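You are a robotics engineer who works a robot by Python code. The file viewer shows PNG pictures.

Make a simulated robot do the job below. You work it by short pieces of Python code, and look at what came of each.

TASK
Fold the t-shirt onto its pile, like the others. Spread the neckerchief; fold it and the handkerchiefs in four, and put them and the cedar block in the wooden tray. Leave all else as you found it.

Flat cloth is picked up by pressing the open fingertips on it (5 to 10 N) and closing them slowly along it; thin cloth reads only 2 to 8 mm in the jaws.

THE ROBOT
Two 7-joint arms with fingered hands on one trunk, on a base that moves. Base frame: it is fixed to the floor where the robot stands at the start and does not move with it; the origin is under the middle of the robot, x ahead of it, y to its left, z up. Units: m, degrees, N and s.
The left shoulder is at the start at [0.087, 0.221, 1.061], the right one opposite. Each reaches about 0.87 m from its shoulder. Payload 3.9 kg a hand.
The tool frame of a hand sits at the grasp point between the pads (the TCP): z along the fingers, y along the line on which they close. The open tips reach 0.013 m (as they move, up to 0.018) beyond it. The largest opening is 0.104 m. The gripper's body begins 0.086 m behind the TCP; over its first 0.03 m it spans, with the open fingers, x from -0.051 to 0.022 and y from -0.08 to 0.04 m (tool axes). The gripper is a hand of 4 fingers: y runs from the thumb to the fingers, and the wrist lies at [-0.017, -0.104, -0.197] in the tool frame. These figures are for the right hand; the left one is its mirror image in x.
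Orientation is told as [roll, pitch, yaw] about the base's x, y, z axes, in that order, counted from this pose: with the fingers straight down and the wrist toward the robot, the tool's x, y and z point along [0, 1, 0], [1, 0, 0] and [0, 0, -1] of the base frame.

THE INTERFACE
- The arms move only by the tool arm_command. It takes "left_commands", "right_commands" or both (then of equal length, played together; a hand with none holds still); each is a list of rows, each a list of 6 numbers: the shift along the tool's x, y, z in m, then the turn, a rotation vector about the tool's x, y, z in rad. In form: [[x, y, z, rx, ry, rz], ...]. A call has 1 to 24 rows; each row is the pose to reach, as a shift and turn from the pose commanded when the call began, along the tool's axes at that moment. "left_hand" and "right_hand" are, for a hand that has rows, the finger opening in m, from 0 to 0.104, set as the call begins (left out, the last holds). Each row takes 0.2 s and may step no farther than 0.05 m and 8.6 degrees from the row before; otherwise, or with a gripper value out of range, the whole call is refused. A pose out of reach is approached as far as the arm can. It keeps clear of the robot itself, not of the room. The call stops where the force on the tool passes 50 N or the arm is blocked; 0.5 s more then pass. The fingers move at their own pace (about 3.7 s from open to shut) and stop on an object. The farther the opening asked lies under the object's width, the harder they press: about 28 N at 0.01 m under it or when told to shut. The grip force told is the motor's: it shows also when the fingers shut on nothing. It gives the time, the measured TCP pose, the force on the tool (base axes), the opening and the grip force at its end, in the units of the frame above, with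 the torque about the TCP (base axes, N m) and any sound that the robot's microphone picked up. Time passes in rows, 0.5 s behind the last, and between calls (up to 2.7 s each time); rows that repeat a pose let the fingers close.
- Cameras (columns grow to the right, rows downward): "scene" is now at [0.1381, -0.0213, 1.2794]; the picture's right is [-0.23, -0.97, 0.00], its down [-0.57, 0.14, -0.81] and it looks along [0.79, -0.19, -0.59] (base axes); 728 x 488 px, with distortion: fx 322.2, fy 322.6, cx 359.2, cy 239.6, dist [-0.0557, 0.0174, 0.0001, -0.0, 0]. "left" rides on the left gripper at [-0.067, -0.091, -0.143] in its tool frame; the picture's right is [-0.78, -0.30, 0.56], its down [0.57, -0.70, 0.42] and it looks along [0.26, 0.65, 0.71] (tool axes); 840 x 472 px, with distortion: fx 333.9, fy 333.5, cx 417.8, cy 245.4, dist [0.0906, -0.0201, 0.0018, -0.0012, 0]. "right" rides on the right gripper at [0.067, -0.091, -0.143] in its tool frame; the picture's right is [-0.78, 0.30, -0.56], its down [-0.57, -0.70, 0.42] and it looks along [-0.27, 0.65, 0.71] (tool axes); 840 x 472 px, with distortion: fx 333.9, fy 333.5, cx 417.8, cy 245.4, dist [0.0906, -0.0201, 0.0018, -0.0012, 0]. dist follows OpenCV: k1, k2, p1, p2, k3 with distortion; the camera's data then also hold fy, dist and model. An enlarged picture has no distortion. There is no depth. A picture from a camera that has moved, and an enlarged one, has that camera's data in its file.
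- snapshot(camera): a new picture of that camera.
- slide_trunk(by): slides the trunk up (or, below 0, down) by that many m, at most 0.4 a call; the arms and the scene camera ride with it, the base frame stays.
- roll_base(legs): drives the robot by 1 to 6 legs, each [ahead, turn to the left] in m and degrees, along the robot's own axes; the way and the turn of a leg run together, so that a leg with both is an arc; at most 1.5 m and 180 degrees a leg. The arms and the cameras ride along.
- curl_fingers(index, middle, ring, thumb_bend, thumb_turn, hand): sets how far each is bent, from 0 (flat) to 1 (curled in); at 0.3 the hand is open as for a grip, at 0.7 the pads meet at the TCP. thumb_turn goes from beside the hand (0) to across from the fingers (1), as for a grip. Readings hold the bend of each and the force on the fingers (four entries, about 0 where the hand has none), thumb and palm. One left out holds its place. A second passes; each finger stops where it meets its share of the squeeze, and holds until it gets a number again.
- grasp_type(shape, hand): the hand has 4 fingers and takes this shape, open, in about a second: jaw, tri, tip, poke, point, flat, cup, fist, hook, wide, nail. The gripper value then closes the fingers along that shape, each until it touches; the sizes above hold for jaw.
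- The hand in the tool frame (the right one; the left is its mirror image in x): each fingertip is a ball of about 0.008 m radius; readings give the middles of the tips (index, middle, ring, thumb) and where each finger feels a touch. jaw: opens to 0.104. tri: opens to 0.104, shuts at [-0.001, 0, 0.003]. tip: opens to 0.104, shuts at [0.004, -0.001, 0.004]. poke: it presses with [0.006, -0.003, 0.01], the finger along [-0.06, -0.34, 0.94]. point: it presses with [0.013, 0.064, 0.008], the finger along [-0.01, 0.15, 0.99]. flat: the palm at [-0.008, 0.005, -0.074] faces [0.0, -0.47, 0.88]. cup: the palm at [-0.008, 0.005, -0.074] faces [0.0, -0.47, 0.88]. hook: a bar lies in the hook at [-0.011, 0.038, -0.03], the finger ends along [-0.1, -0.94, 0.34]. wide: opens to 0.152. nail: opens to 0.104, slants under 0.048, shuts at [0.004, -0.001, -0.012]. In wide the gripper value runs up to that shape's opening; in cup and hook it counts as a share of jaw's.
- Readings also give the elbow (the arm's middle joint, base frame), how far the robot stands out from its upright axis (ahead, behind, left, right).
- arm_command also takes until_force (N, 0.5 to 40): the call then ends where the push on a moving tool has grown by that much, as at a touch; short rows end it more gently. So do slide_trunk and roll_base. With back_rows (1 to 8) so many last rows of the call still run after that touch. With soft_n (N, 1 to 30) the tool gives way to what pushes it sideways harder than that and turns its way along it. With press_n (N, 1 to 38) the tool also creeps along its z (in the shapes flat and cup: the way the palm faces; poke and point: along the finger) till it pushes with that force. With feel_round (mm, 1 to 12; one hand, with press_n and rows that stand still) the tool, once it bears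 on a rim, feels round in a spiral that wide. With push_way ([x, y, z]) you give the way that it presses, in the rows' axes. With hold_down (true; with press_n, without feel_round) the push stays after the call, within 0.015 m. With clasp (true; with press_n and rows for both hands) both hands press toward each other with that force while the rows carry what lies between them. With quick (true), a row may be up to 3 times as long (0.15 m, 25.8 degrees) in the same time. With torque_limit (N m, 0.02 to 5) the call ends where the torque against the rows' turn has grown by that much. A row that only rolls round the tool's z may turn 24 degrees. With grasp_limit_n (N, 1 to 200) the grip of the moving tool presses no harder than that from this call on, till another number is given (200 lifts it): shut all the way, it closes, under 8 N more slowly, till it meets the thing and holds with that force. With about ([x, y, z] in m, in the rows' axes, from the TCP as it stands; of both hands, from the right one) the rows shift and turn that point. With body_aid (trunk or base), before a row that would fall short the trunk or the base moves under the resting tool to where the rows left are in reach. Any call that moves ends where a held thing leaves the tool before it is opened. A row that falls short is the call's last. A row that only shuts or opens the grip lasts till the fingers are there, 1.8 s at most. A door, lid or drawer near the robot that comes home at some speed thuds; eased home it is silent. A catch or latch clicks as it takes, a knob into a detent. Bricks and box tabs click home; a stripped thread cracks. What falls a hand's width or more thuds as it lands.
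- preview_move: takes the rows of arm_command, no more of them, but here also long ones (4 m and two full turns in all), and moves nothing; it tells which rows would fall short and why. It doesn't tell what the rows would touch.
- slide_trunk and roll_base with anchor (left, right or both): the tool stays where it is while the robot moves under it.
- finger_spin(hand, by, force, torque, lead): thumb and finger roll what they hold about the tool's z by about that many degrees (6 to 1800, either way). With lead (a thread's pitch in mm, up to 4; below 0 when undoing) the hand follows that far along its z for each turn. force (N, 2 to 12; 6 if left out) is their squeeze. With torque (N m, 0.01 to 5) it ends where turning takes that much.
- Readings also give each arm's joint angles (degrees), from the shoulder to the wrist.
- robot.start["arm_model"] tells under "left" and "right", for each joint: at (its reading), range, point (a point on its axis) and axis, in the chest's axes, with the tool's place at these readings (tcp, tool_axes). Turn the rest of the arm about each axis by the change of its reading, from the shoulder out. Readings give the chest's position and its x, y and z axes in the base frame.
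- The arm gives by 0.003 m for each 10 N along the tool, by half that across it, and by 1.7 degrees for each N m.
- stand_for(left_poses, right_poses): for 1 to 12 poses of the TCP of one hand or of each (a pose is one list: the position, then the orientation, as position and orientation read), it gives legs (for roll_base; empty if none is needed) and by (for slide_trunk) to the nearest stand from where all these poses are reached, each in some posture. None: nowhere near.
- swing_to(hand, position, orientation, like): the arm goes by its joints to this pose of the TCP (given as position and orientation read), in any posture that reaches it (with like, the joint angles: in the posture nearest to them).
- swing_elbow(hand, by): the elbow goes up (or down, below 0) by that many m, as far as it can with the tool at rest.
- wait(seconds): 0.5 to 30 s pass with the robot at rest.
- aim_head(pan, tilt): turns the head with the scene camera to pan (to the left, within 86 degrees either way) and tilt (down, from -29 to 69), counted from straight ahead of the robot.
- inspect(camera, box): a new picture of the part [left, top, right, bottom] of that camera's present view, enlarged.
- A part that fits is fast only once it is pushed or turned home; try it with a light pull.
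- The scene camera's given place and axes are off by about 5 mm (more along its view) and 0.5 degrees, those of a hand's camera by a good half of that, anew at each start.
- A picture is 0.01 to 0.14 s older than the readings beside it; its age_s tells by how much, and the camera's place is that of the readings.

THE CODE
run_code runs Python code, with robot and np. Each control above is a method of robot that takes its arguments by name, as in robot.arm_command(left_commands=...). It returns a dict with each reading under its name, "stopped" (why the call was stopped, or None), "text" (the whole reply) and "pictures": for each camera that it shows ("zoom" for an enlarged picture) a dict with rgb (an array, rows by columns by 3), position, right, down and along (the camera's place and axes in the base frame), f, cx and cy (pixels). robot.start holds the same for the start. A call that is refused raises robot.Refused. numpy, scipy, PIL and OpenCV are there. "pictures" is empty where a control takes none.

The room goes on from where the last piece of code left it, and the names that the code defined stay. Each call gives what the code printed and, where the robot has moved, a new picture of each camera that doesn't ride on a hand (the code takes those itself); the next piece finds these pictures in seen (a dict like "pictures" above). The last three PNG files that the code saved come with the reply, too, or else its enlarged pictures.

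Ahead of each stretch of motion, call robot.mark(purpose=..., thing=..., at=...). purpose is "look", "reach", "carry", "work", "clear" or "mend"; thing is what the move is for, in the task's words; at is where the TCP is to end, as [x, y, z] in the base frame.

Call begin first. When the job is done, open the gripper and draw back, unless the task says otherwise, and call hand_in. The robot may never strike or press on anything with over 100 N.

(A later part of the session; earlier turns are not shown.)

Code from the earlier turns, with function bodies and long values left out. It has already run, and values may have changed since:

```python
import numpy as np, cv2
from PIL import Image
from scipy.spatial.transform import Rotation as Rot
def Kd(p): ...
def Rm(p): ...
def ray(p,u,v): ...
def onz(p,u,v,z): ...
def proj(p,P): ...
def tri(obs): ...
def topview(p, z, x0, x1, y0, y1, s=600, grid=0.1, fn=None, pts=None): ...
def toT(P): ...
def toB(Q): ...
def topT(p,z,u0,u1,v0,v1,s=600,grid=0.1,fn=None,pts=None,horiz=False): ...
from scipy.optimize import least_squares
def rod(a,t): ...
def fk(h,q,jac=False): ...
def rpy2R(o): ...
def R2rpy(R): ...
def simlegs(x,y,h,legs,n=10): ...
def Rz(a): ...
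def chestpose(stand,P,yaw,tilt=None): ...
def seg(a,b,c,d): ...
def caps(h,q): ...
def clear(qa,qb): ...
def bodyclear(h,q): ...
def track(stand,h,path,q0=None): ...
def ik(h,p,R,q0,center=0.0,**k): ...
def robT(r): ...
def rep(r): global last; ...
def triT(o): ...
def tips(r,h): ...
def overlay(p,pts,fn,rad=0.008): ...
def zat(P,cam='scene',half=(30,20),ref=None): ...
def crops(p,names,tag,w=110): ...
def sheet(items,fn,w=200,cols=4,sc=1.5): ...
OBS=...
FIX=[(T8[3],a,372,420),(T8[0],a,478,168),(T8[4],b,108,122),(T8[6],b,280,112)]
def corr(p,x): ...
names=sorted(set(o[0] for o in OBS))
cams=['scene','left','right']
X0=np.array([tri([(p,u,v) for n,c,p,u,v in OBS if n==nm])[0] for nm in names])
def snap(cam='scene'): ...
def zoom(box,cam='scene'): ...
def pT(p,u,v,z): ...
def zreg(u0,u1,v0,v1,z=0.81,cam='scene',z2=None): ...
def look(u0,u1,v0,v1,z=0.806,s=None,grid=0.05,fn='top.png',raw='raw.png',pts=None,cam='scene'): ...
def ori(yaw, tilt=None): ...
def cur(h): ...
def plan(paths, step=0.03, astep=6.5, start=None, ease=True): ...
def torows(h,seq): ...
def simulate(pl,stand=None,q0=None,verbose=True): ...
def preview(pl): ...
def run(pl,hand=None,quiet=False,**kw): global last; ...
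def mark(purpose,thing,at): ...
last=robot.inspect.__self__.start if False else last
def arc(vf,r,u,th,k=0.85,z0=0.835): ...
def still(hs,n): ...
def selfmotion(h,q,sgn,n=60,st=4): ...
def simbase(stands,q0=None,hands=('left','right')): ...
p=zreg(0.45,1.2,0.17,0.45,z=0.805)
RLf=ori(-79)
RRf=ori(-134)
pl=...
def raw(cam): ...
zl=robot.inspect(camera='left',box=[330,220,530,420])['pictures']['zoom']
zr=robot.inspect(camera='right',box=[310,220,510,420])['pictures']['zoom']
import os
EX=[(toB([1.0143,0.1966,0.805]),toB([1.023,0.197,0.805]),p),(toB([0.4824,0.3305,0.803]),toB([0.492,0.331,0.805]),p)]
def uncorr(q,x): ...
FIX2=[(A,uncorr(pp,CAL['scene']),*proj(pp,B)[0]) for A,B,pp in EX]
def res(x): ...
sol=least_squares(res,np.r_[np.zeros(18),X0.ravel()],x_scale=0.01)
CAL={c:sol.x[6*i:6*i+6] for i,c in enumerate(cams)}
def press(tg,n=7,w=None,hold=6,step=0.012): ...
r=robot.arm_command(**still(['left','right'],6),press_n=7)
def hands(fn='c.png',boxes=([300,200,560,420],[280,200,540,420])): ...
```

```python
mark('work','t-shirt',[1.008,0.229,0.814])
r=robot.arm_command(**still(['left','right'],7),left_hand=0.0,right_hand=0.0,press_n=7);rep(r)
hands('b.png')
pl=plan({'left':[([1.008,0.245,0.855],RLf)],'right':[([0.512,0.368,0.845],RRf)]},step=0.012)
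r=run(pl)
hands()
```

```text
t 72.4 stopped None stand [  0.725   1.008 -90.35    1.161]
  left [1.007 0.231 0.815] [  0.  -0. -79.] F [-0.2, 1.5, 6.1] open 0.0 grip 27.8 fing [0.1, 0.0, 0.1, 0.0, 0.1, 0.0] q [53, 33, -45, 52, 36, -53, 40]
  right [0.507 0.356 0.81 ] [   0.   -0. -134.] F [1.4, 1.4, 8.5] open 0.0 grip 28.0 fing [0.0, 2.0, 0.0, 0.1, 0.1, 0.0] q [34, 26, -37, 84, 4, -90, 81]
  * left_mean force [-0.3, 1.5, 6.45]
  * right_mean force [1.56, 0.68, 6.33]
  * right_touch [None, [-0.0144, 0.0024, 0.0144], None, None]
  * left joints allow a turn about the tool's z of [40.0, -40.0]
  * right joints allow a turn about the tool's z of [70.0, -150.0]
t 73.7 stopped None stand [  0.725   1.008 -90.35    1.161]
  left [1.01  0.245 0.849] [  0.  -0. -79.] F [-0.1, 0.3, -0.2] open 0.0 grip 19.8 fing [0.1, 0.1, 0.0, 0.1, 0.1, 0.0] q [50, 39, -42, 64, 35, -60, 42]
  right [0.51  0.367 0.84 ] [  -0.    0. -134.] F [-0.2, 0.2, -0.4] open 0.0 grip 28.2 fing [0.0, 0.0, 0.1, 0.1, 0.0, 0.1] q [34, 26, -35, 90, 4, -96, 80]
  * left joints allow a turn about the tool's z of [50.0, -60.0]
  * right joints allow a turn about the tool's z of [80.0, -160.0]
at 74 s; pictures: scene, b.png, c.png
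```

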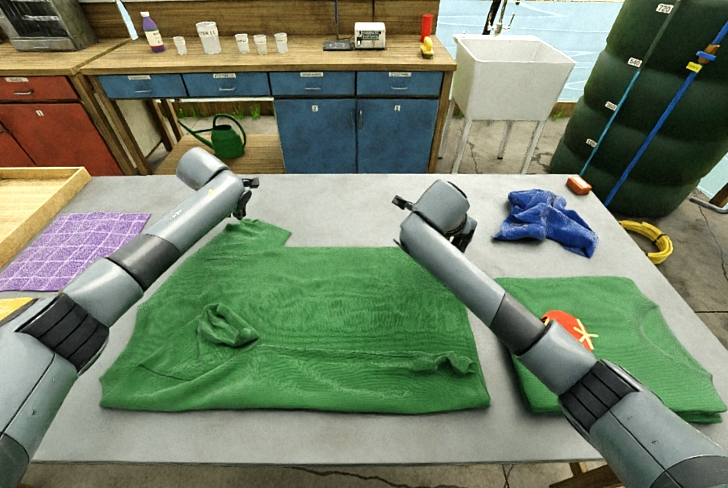

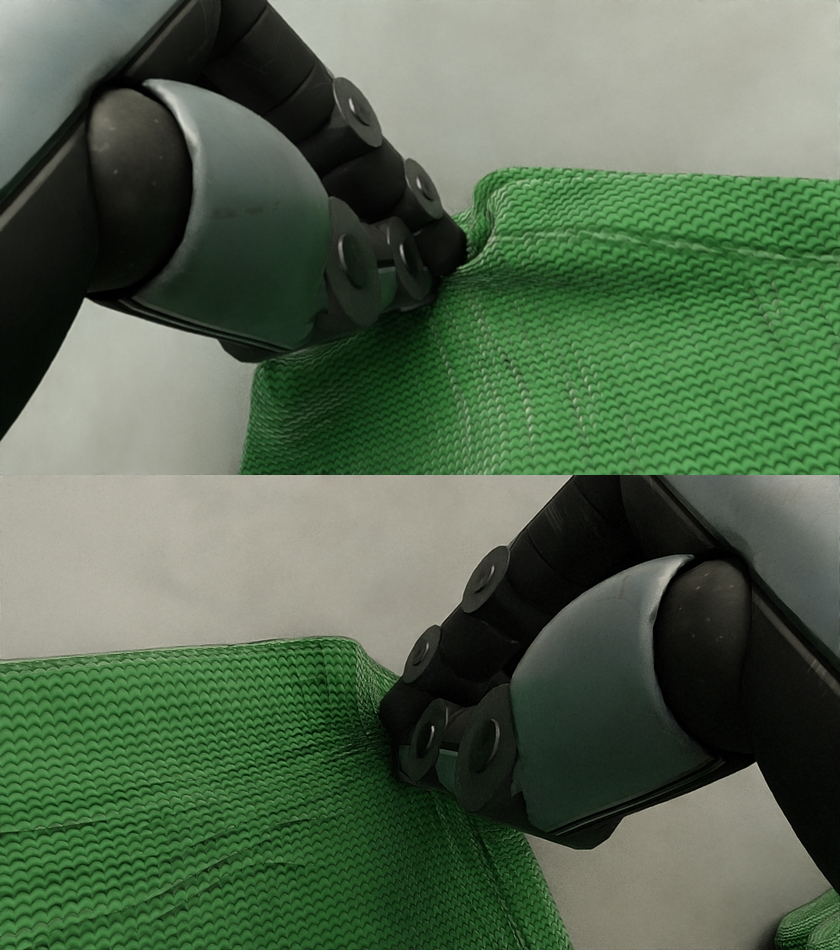

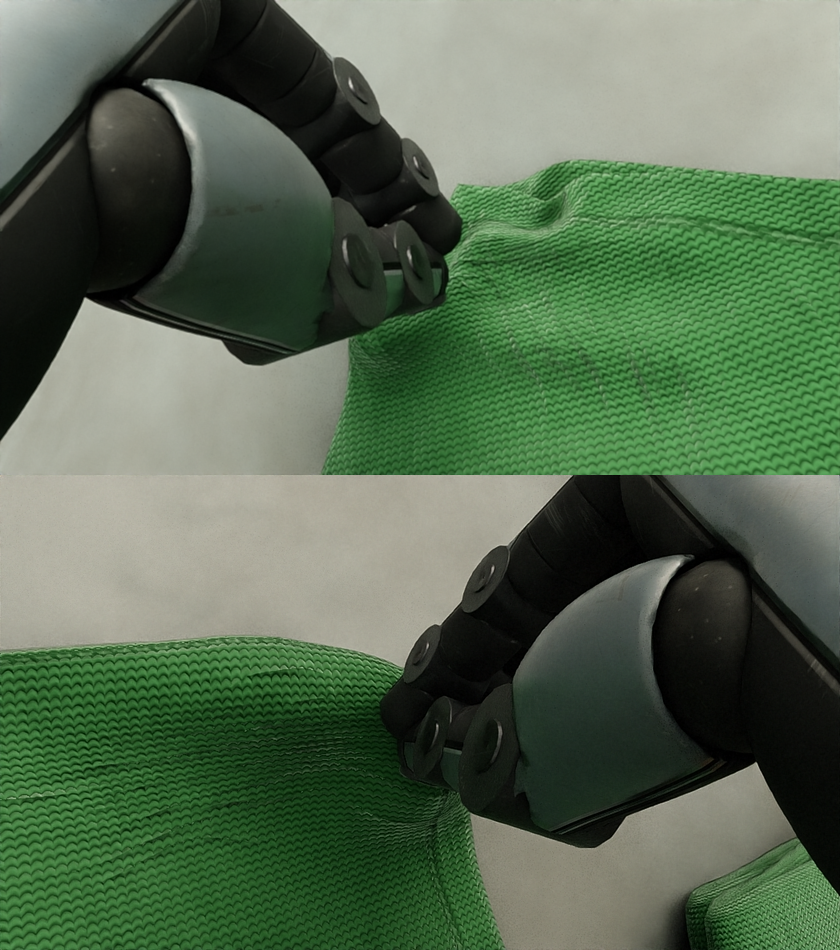

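```python
L=snap('left');R=snap('right')
Image.fromarray(np.vstack([L['rgb'],R['rgb']])).save('c.png')
print(last['left_fingertips'],last['right_fingertips'],last['left_bend'],last['right_bend'])
a=zreg(0.93,1.1,0.17,0.3,z2=0.88);Image.fromarray(a['rgb']).save('a.png')
b=zreg(0.42,0.64,0.28,0.48,z2=0.86);Image.fromarray(b['rgb']).save('b.png')
zl=zoom([300,200,560,420],'left');print(pT(zl,456,185,0.805),pT(zl,572,161,0.805),pT(zl,352,342,0.805))
```

```text
[[-0.0077, 0.0032, 0.0038], [0.0108, 0.0058, 0.0051], [0.029, 0.0024, 0.0], [0.0018, -0.0049, 0.0029]] [[0.0066, 0.0002, 0.0035], [-0.0107, 0.0048, 0.0057], [-0.0289, 0.0012, 0.0], [-0.001, -0.0067, 0.0018]] [0.71, 0.7, 0.71, 0.7, 1.0] [0.71, 0.7, 0.72, 0.72, 1.0]
[1.01152916 0.20683426 0.805     ] [0.97391921 0.21531097 0.805     ] [1.05754472 0.24310439 0.805     ]
at 74 s; pictures: c.png, a.png, b.png
```

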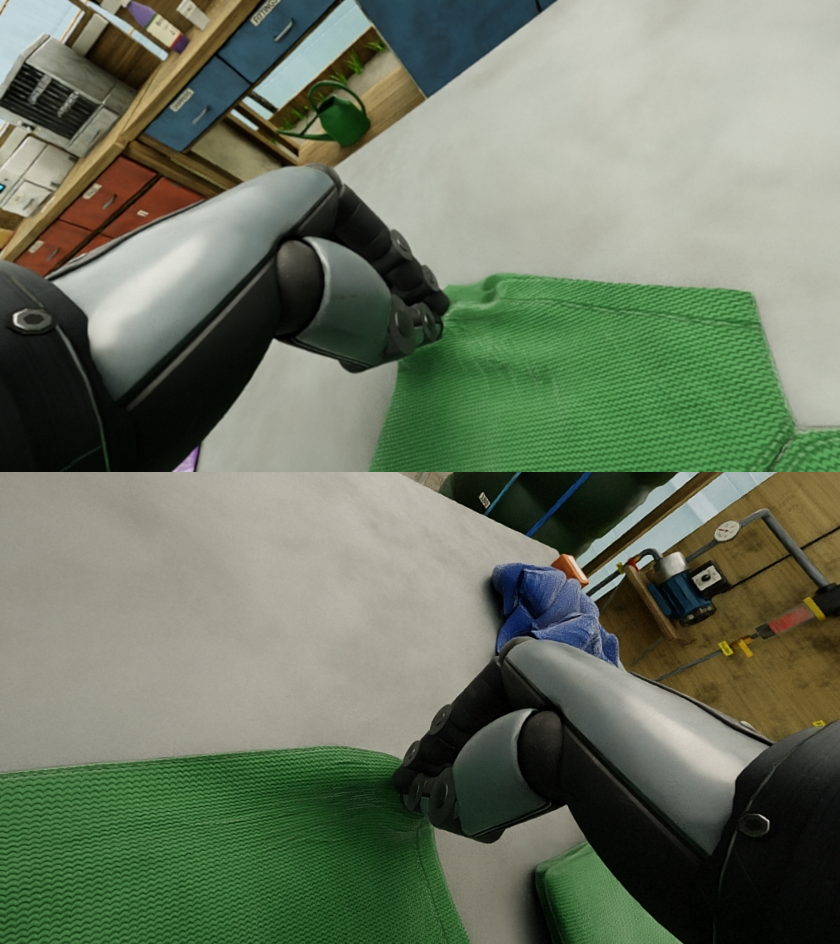

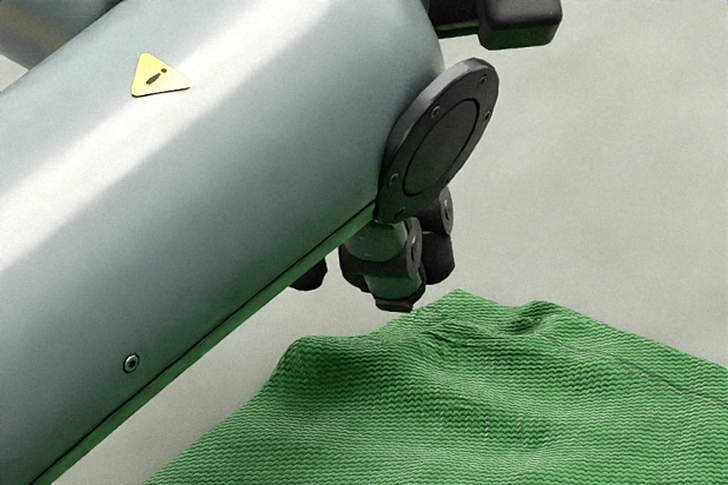

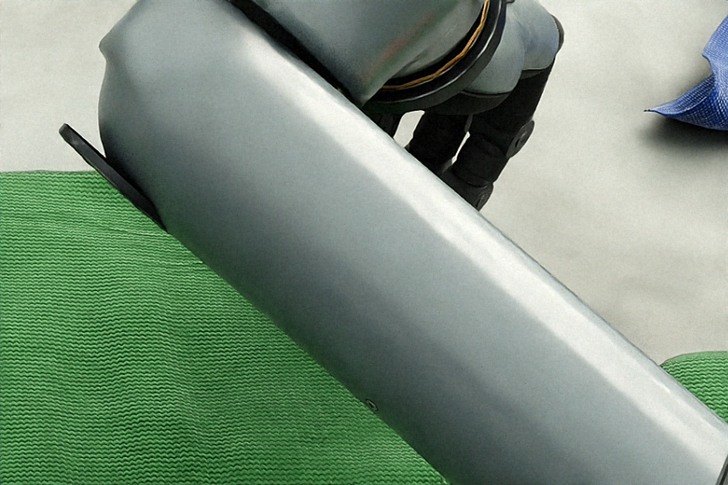

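```python
mark('mend','t-shirt',[1.003,0.25,0.814])
pl=plan({'left':[([1.003,0.25,0.826],RLf)]},step=0.0045)
r=run(pl,hand=0.052,quiet=True)
r=robot.arm_command(**still(['left'],7),press_n=7);rep(r)
z1=zoom([300,200,560,420],'left')['rgb']
r=robot.arm_command(**still(['left'],10),left_hand=0.0,press_n=7);rep(r)
z2=zoom([300,200,560,420],'left')['rgb']
pl=plan({'left':[([1.003,0.272,0.865],RLf)]},step=0.014)
r=run(pl);print(r['left_fingertips'])
z3=zoom([300,200,560,420],'left')['rgb']
Image.fromarray(np.vstack([z1,z2,z3])).save('c.png')
a=zreg(0.9,1.12,0.17,0.36,z2=0.88);Image.fromarray(a['rgb']).save('a.png')
```

```text
t 77.9 stopped None stand [  0.725   1.008 -90.35    1.161]
  left [1.002 0.249 0.815] [ -0.   0. -79.] F [0.3, 0.7, 7.1] open 0.0522 grip 0.0 fing [0.1, 0.1, 0.1, 0.0, 0.0, 0.0] q [48, 36, -43, 61, 33, -56, 44]
  right [0.51  0.368 0.84 ] [  -0.    0. -134.] F [-0.3, 0.1, -0.4] open 0.0 grip 27.9 fing [0.0, 0.1, 0.0, 0.0, 0.0, 0.0] q [34, 26, -35, 90, 4, -96, 80]
  * left_mean force [0.12, 0.36, 2.98]
  * right_mean force [-0.24, 0.12, -0.38]
  * left joints allow a turn about the tool's z of [50.0, -50.0]
t 82.6 stopped None stand [  0.725   1.008 -90.35    1.161]
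  left [1.002 0.25  0.814] [ -0.   0. -79.] F [-0.5, 1.9, 7.3] open 0.0 grip 28.4 fing [0.0, 0.1, 0.0, 0.0, 0.1, 0.1] q [48, 36, -43, 61, 33, -57, 44]
  right [0.51  0.368 0.84 ] [  -0.    0. -134.] F [-0.2, 0.2, -0.4] open 0.0 grip 28.0 fing [0.0, 0.0, 0.0, 0.0, 0.0, 0.0] q [34, 26, -35, 90, 4, -96, 80]
  * left_mean force [0.25, 1.39, 6.93]
  * right_mean force [-0.27, 0.15, -0.36]
  * left joints allow a turn about the tool's z of [50.0, -50.0]
t 84.1 stopped None stand [  0.725   1.008 -90.35    1.161]
  left [1.003 0.272 0.86 ] [  0.   0. -79.] F [0.1, 0.1, -0.2] open 0.0 grip 28.1 fing [0.0, 0.0, 0.0, 0.0, 0.1, 0.1] q [45, 42, -39, 75, 34, -65, 45]
  right [0.51  0.367 0.839] [  -0.    0. -134.] F [-0.1, 0.2, -0.6] open 0.0 grip 28.2 fing [0.0, 0.0, 0.1, 0.0, 0.1, 0.0] q [34, 26, -35, 90, 4, -96, 80]
  * left joints allow a turn about the tool's z of [70.0, -70.0]
[[-0.0067, 0.0014, 0.0046], [0.0111, 0.0005, 0.0041], [0.0291, 0.0008, 0.0001], [0.0002, -0.0128, 0.0018]]
at 85 s; pictures: scene, c.png, a.png
```

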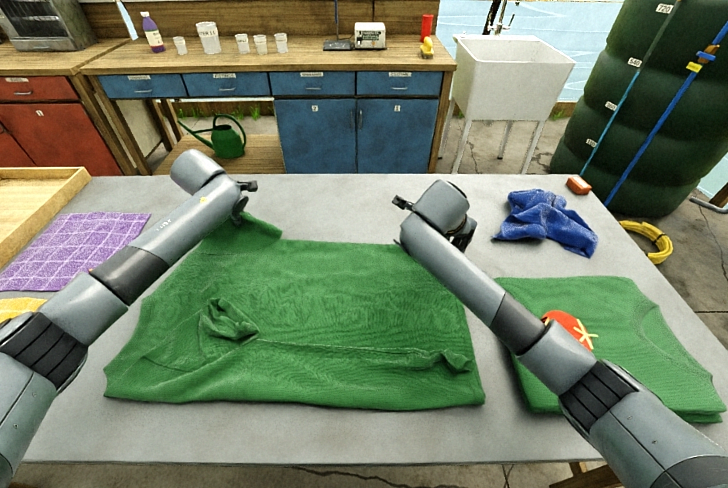

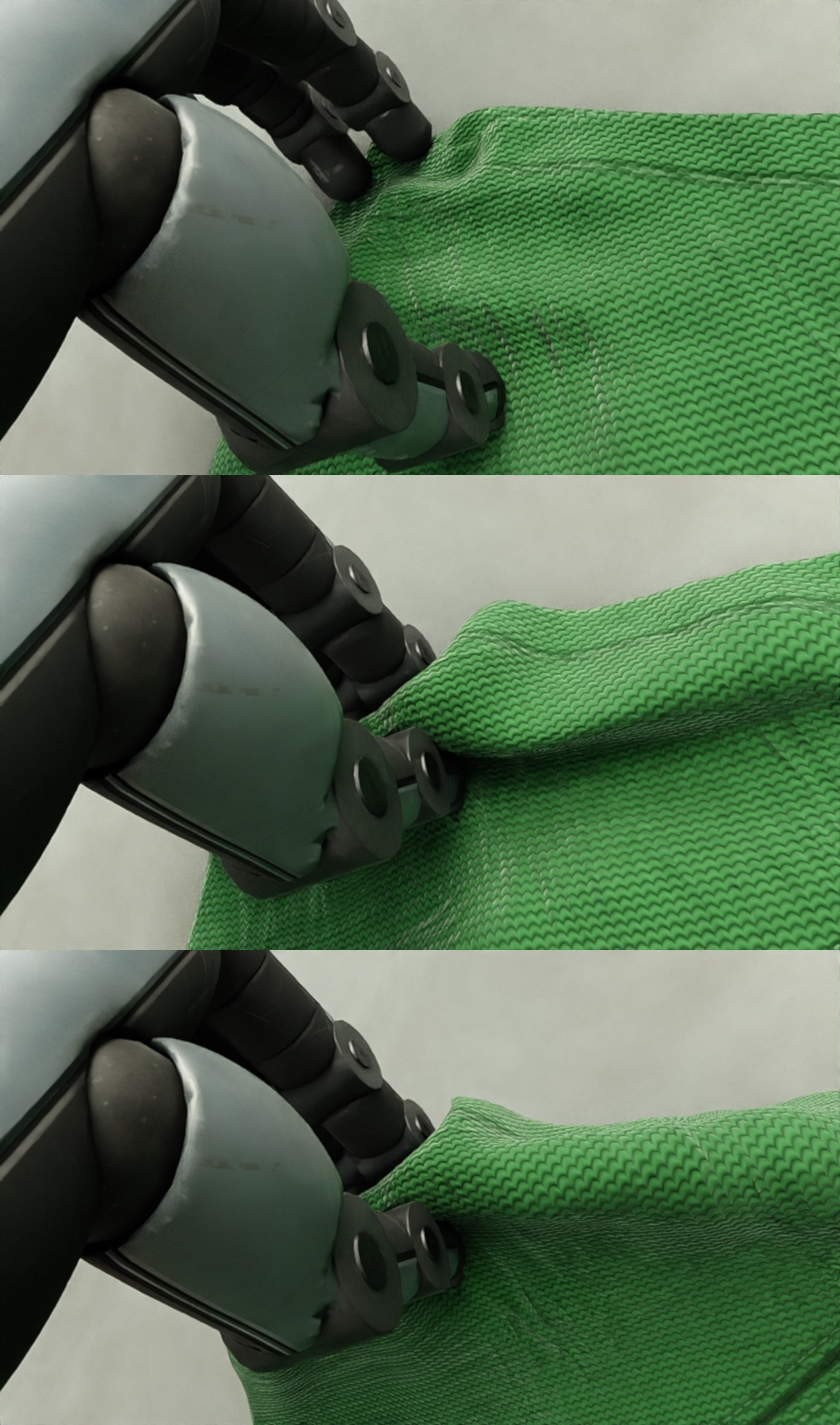

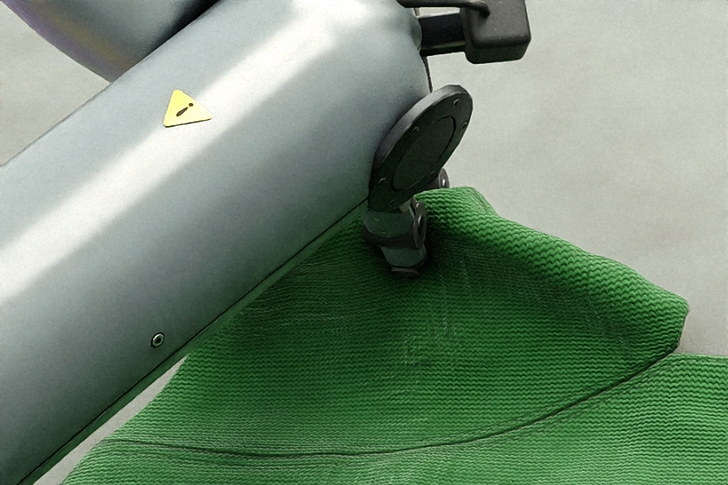

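```python
p=snap();topT(p,0.808,0.4,1.25,0.15,0.8,s=1100,grid=0.05,fn='top.png');
for uv in[(105,398),(300,406),(484,403),(280,241),(390,245)]: print(uv,pT(p,*uv,0.805).round(3))
```

```text
(105, 398) [1.15  0.681 0.805]
(300, 406) [0.809 0.691 0.805]
(484, 403) [0.498 0.689 0.805]
(280, 241) [0.907 0.301 0.805]
(390, 245) [0.631 0.317 0.805]
at 85 s; pictures: top.png
```

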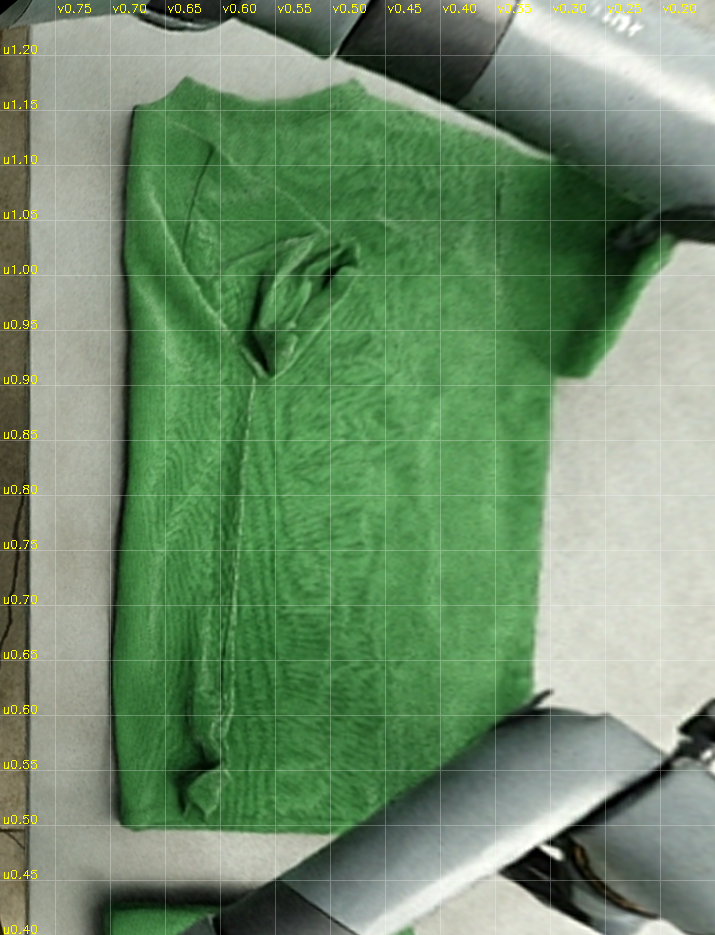

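```python
mark('work','t-shirt',[1.005,0.578,0.84])
pl=plan({'left':[([1.004,0.302,0.908],RLf),([1.005,0.35,0.945],ori(-79,[-5,0,0]))],'right':[([0.509,0.39,0.862],RRf),([0.508,0.422,0.872],ori(-134,[-5,0,0]))]},step=0.022)
simulate(pl);r=run(pl,quiet=True)
s0=robT(last);ss=[s0+np.array([0,0.145,0,0])*t for t in np.linspace(0,1,8)];q,em=simbase(ss,hands=('right',));print(em,q)
if em<0.003:
    r=robot.roll_base(legs=[[-0.145,0]],anchor='right');rep(r)
    RL3=ori(-79,[-35,0,0]);RR3=ori(-134,[-30,0,0])
    pl=plan({'left':[([1.006,0.55,0.895],ori(-79,[-22,0,0])),([1.006,0.578,0.836],RL3)],'right':[([0.507,0.462,0.857],ori(-134,[-19,0,0])),([0.506,0.486,0.833],RR3)]},step=0.02,astep=4.5)
    simulate(pl);preview(pl)
```

```text
left err mm [0, 0, 0, 0, 0, 0] q end [54, 75, -61, 109, 45, -61, 70]
right err mm [0, 0, 0, 0, 0, 0] q end [62, 64, -81, 117, 36, -87, 119]
arm clearance 0.252 body 0.209
7.747320881495572e-05 {'left': array([ 33.4,  55.4, -30. , 106. ,  33.2, -75.4,  53. ]), 'right': array([ 46.26123547,  22.46754512, -33.86906064,  70.10351073,   4.34309004, -85.50219895,  77.70165051])}
t 91.2 stopped None stand [  0.726   1.153 -90.25    1.161]
  left [1.006 0.495 0.945] [ -1.  -5. -79.] F [-0.2, 0.1, -0.6] open 0.0 grip 28.0 fing [0.0, 0.0, 0.0, 0.0, 0.0, 0.0] q [33, 55, -30, 106, 33, -75, 53]
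  right [0.508 0.421 0.873] [   3.   -4. -134.] F [-0.4, 0.3, -0.4] open 0.0 grip 3.2 fing [0.0, 0.0, 0.1, 0.0, 0.0, 0.0] q [47, 24, -36, 70, 6, -86, 79]
left err mm [0, 0, 0, 0, 0, 0, 0, 0] q end [-9, 39, -22, 111, -32, -37, 77]
right err mm [0, 0, 0, 0, 0, 0, 0, 0] q end [17, 18, -28, 91, -32, -67, 93]
arm clearance 0.285 body 0.105
preview: every row is in reach
left fingertips at the last pose, as now bent (base frame): [[1.728, 0.049, 0.834], [1.745, 0.048, 0.831], [1.764, 0.048, 0.832], [1.737, 0.062, 0.826]]
right fingertips at the last pose, as now bent (base frame): [[1.23, 0.099, 0.833], [1.221, 0.113, 0.827], [1.211, 0.13, 0.824], [1.234, 0.111, 0.828]]
at 91 s; pictures: scene
```

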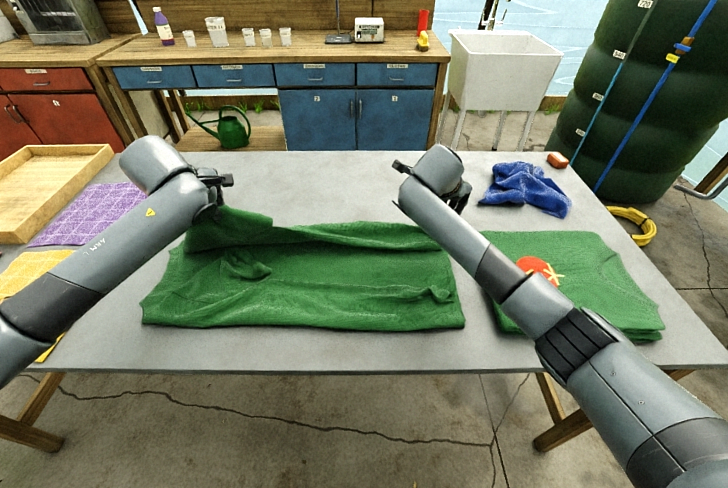

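```python
L=snap('left');R=snap('right')
Image.fromarray(np.vstack([L['rgb'],R['rgb']])).save('c.png')
print(last['text'])
p=look(0.4,1.25,0.25,0.8,z=0.808)
```

```text
clock: 91.2
left_position: [1.7119, -0.027, 0.945]
left_orientation: [-0.7, -5.0, -95.7]
left_wrist_force: [-0.2, 0.1, -0.6]
left_ft_torque: [-0.05, 0.01, 0.0]
left_opening: 0.0
left_grasp_force: 28.0
left_shape: jaw
left_bend: [0.71, 0.72, 0.72, 0.65, 1.0]
left_finger forces: [0.0, 0.0, 0.0, 0.0, 0.0, 0.0]
left_fingertips: [[-0.0068, 0.0019, 0.0043], [0.0111, 0.0005, 0.0041], [0.0291, 0.0008, 0.0001], [0.0002, -0.0128, 0.0018]]
left_joint angles: [33.4, 55.4, -30.0, 106.0, 33.2, -75.4, 53.0]
left_elbow: [1.9791, 0.334, 1.0389]
right_position: [1.213, 0.0454, 0.8726]
right_orientation: [3.5, -3.6, -150.7]
right_wrist_force: [-0.4, 0.3, -0.4]
right_ft_torque: [-0.06, -0.03, 0.04]
right_opening: 0.0
right_grasp_force: 3.2
right_shape: jaw
right_bend: [0.71, 0.71, 0.71, 0.71, 1.0]
right_finger forces: [0.0, 0.0, 0.1, 0.0, 0.0, 0.0]
right_fingertips: [[0.0071, 0.0046, 0.0039], [-0.0105, 0.0038, 0.004], [-0.0295, 0.0041, -0.0003], [-0.001, -0.0067, 0.0018]]
right_joint angles: [47.0, 23.6, -35.5, 70.1, 6.1, -85.5, 78.8]
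right_elbow: [1.2621, 0.4679, 0.9999]
trunk travel left (down, up): [-0.614, 0.326]
robot x, y, heading: [1.6318, 0.684, -106.9]
stands out: [0.77, 0.24, 0.52, 0.37]
chest position: [1.6297, 0.6838, 1.161]
chest axes: [[-0.2915, -0.9566, 0.0001], [0.9566, -0.2915, 0.0], [0.0001, 0.0001, 1.0]]
head pan, tilt: [0.1, 45.0]
at 91 s; pictures: c.png, raw.png, top.png
```

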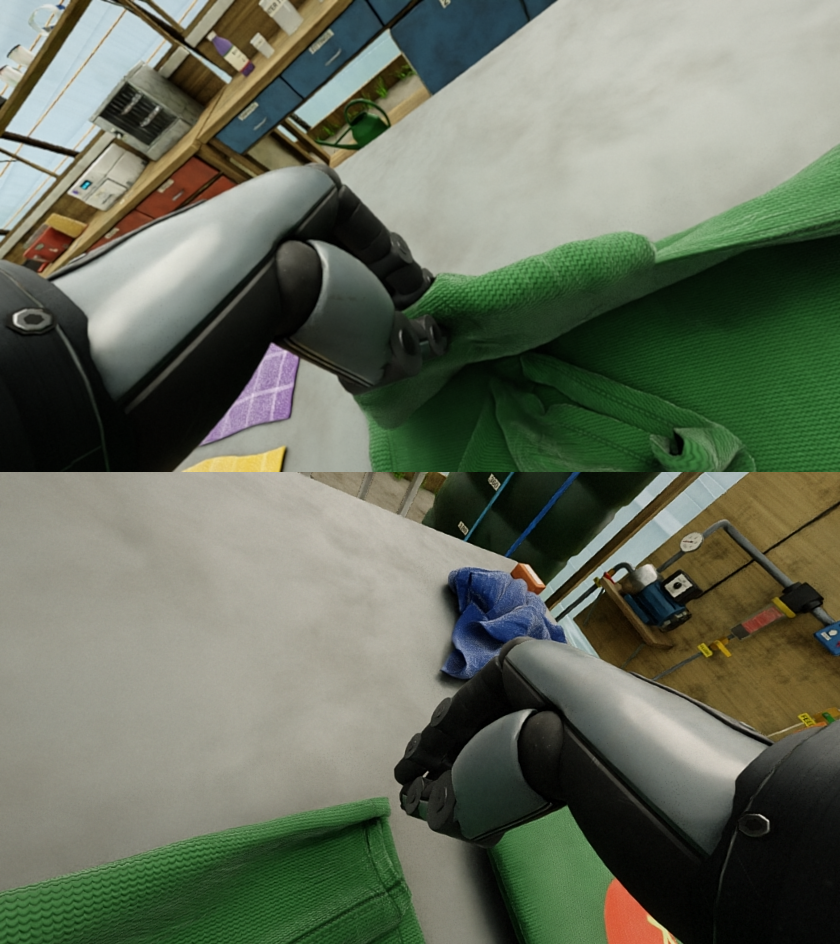

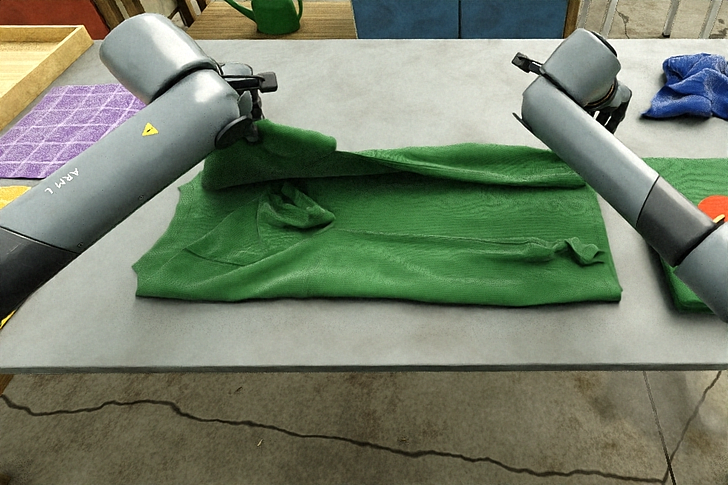

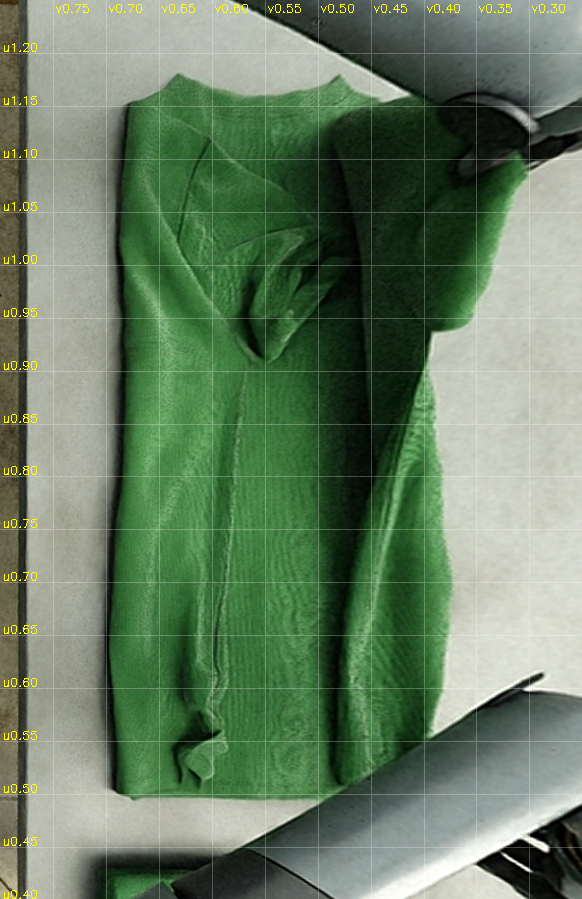

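```python
mark('work','t-shirt',[1.01,0.578,0.836])
pl=plan({'left':[([1.008,0.55,0.895],ori(-79,[-22,0,0])),([1.010,0.578,0.836],RL3)]},step=0.02,astep=4.5)
r=run(pl)
L=snap('left');R=snap('right')
Image.fromarray(np.vstack([L['rgb'],R['rgb']])).save('c.png')
p=look(0.4,1.25,0.25,0.8,z=0.808)
```

```text
t 93.3 stopped None stand [  0.726   1.153 -90.35    1.162]
  left [1.01  0.578 0.836] [ -8. -34. -77.] F [0.1, 0.0, 0.4] open 0.0 grip 28.0 fing [0.0, 0.1, 0.0, 0.0, 0.0, 0.0] q [-9, 44, -23, 111, -33, -37, 83]
  right [0.507 0.421 0.872] [   3.   -4. -134.] F [-0.2, 0.3, -0.6] open 0.0 grip 3.0 fing [0.0, 0.0, 0.1, 0.1, 0.1, 0.0] q [47, 24, -36, 70, 6, -85, 79]
  * left joints allow a turn about the tool's z of [320.0, -110.0]
at 93 s; pictures: scene, c.png, raw.png, top.png
```

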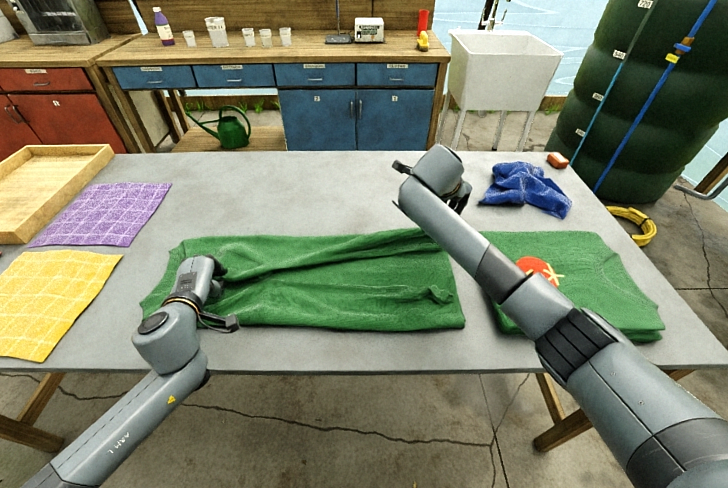

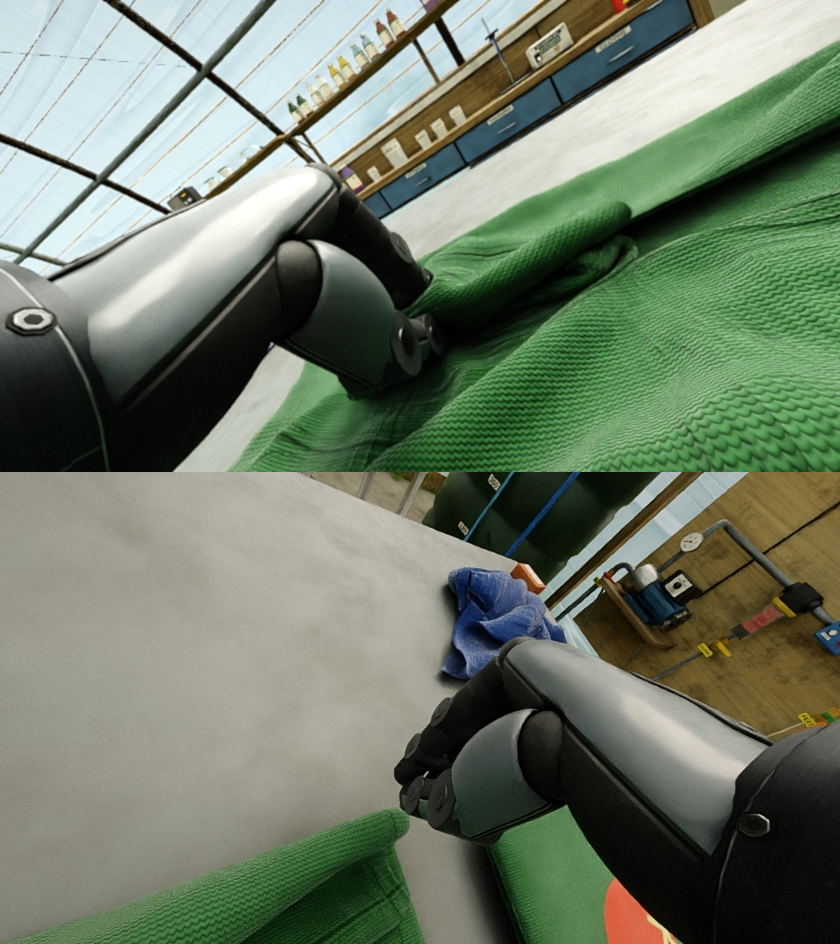

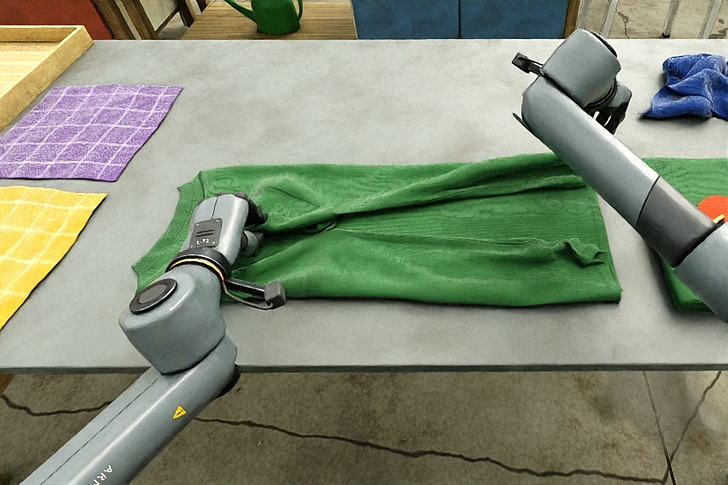

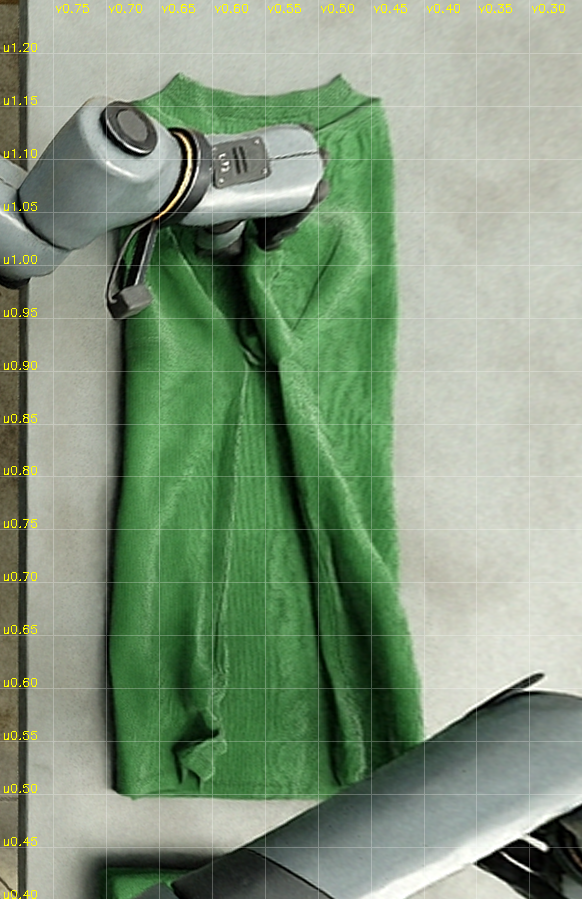

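```python
mark('clear','t-shirt',[1.0,0.66,0.88])
pl=plan({'left':[([1.010,0.592,0.842],ori(-79,[-15,0,0])),([1.008,0.645,0.842],ori(-79,[-8,0,0])),([1.0,0.665,0.89],ori(-85))],
         'right':[([0.52,0.44,0.868],ori(-122)),([0.532,0.462,0.85],ori(-100)),([0.535,0.466,0.838],ori(-90))]},step=[0.004,0.014,0.02],astep=5)
simulate(pl)
r=run(pl,hand={'left':0.028})
L=snap('left');R=snap('right')
Image.fromarray(np.vstack([L['rgb'],R['rgb']])).save('c.png')
p=look(0.4,1.25,0.25,0.8,z=0.808)
```

```text
left err mm [0, 0, 0, 0, 0, 0, 0, 0, 0, 0, 0, 0, 0] q end [-1, 58, -15, 136, 28, -79, 50]
right err mm [0, 0, 0, 0, 0, 0, 0, 0, 0, 0, 0, 0, 0] q end [53, 52, -65, 91, 40, -56, 60]
arm clearance 0.32 body 0.172
t 97.0 stopped None stand [  0.726   1.153 -90.35    1.161]
  left [1.001 0.664 0.89 ] [  0.   0. -85.] F [-0.1, 0.0, 0.0] open 0.0284 grip 0.1 fing [0.0, 0.1, 0.0, 0.1, 0.0, 0.1] q [0, 70, -19, 136, 32, -71, 60]
  right [0.535 0.466 0.838] [ -0.   0. -90.] F [-0.5, -0.1, -0.4] open 0.0 grip 3.0 fing [0.0, 0.0, 0.1, 0.0, 0.0, 0.0] q [36, 33, -35, 87, 24, -70, 40]
  * left joints allow a turn about the tool's z of [230.0, -100.0]
  * right joints allow a turn about the tool's z of [100.0, -90.0]
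at 97 s; pictures: scene, c.png, raw.png, top.png
```

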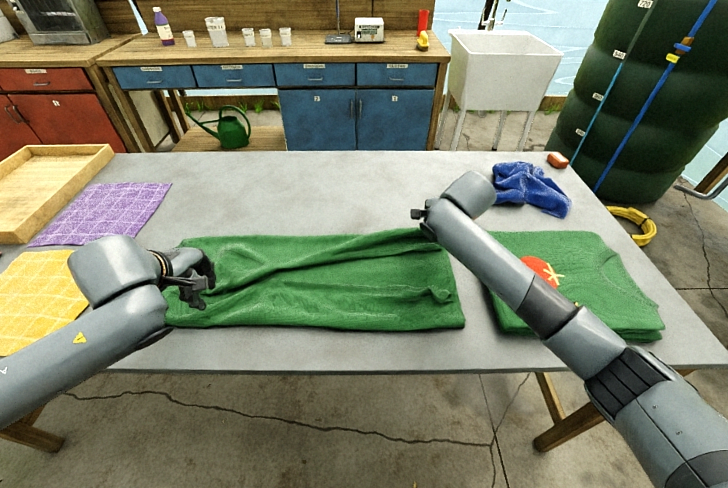

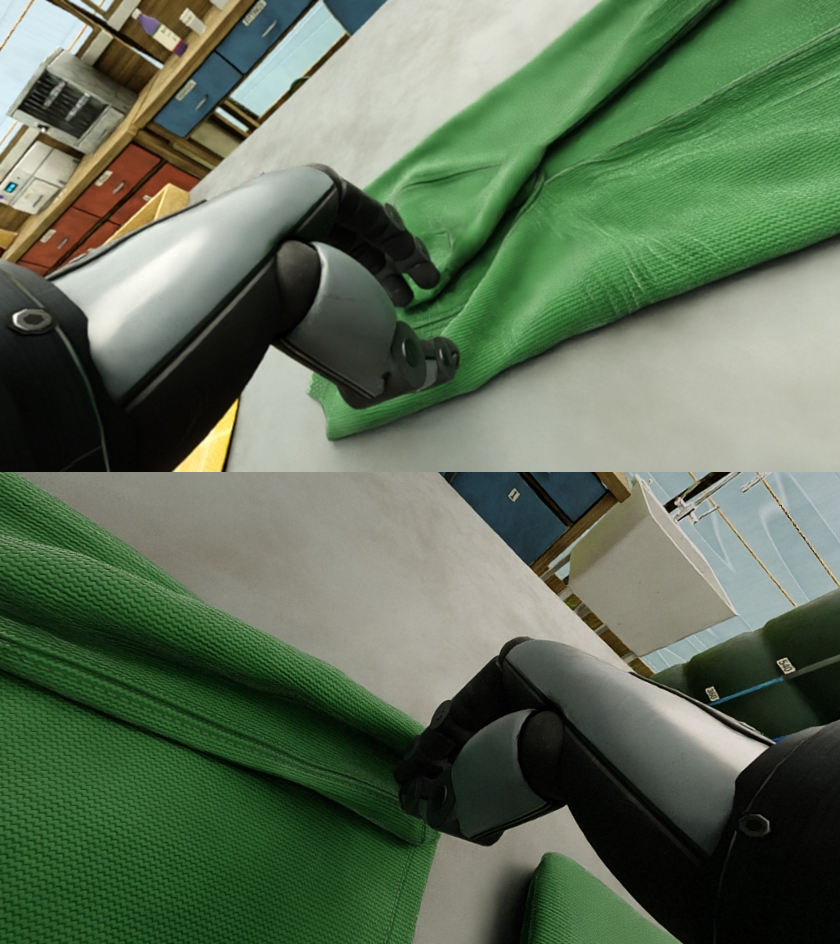

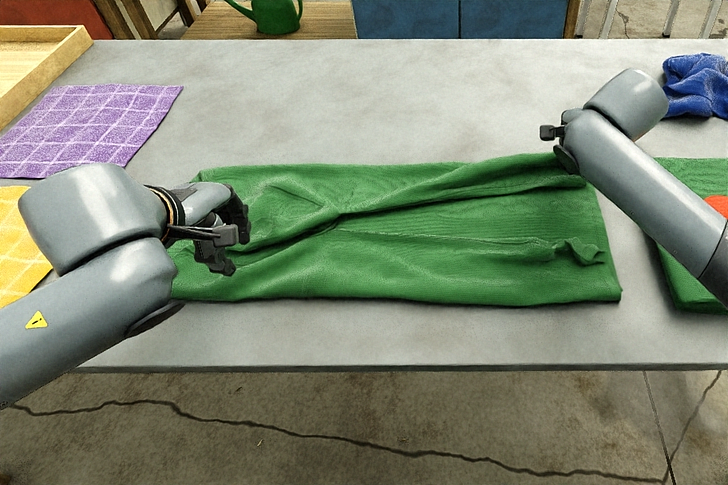

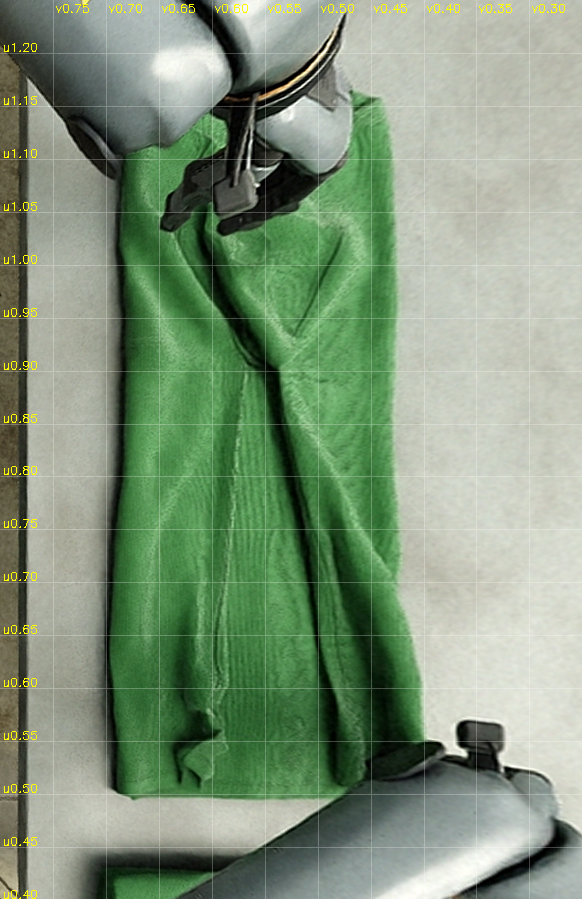

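```python
mark('mend','t-shirt',[0.535,0.505,0.818])
RS=ori(-90)
r=run(plan({'right':[([0.535,0.462,0.808],RS)]},step=0.005),until_force=1.5)
z1=snap('right')['rgb']
p0=cur('right')[0]
r=run(plan({'right':[([0.533,0.502,p0[2]],RS)]},step=0.007),press_n=1.5)
z2=snap('right')['rgb']
Image.fromarray(np.vstack([z1,z2])).save('c.png')
p=look(0.4,1.25,0.25,0.8,z=0.808)
```

```text
t 99.0 stopped stopped in row 7 (right hand): the force on the tool changed by as much as was asked; the commanded pose now lies on the row's line, as far along as the tool got stand [  0.726   1.153 -90.35    1.161]
  left [1.001 0.665 0.89 ] [  0.   0. -85.] F [0.2, 0.3, 0.0] open 0.0284 grip 0.0 fing [0.1, 0.0, 0.0, 0.0, 0.0, 0.1] q [0, 70, -19, 136, 32, -71, 60]
  right [0.535 0.463 0.814] [ -0.   0. -90.] F [-0.3, 0.6, 0.5] open 0.0 grip 28.3 fing [0.1, 0.1, 0.0, 0.1, 0.1, 0.0] q [36, 33, -37, 84, 24, -66, 40]
  * right joints allow a turn about the tool's z of [90.0, -80.0]
  * stopped in row 7 (right hand) the force on the tool changed by as much as was asked; the commanded pose now lies on the row's line, as far along as the tool got
t 101.0 stopped None stand [  0.726   1.153 -90.35    1.161]
  left [1.001 0.665 0.89 ] [  0.   0. -85.] F [0.2, 0.3, 0.0] open 0.0284 grip 0.0 fing [0.1, 0.1, 0.0, 0.0, 0.0, 0.0] q [0, 70, -19, 136, 32, -71, 60]
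  right [0.533 0.503 0.814] [  0.  -0. -90.] F [-0.2, -1.0, 2.4] open 0.0 grip 28.1 fing [0.1, 0.1, 0.0, 0.1, 0.0, 0.0] q [29, 36, -35, 95, 21, -68, 43]
  * right joints allow a turn about the tool's z of [120.0, -110.0]
at 101 s; pictures: scene, c.png, raw.png, top.png
```

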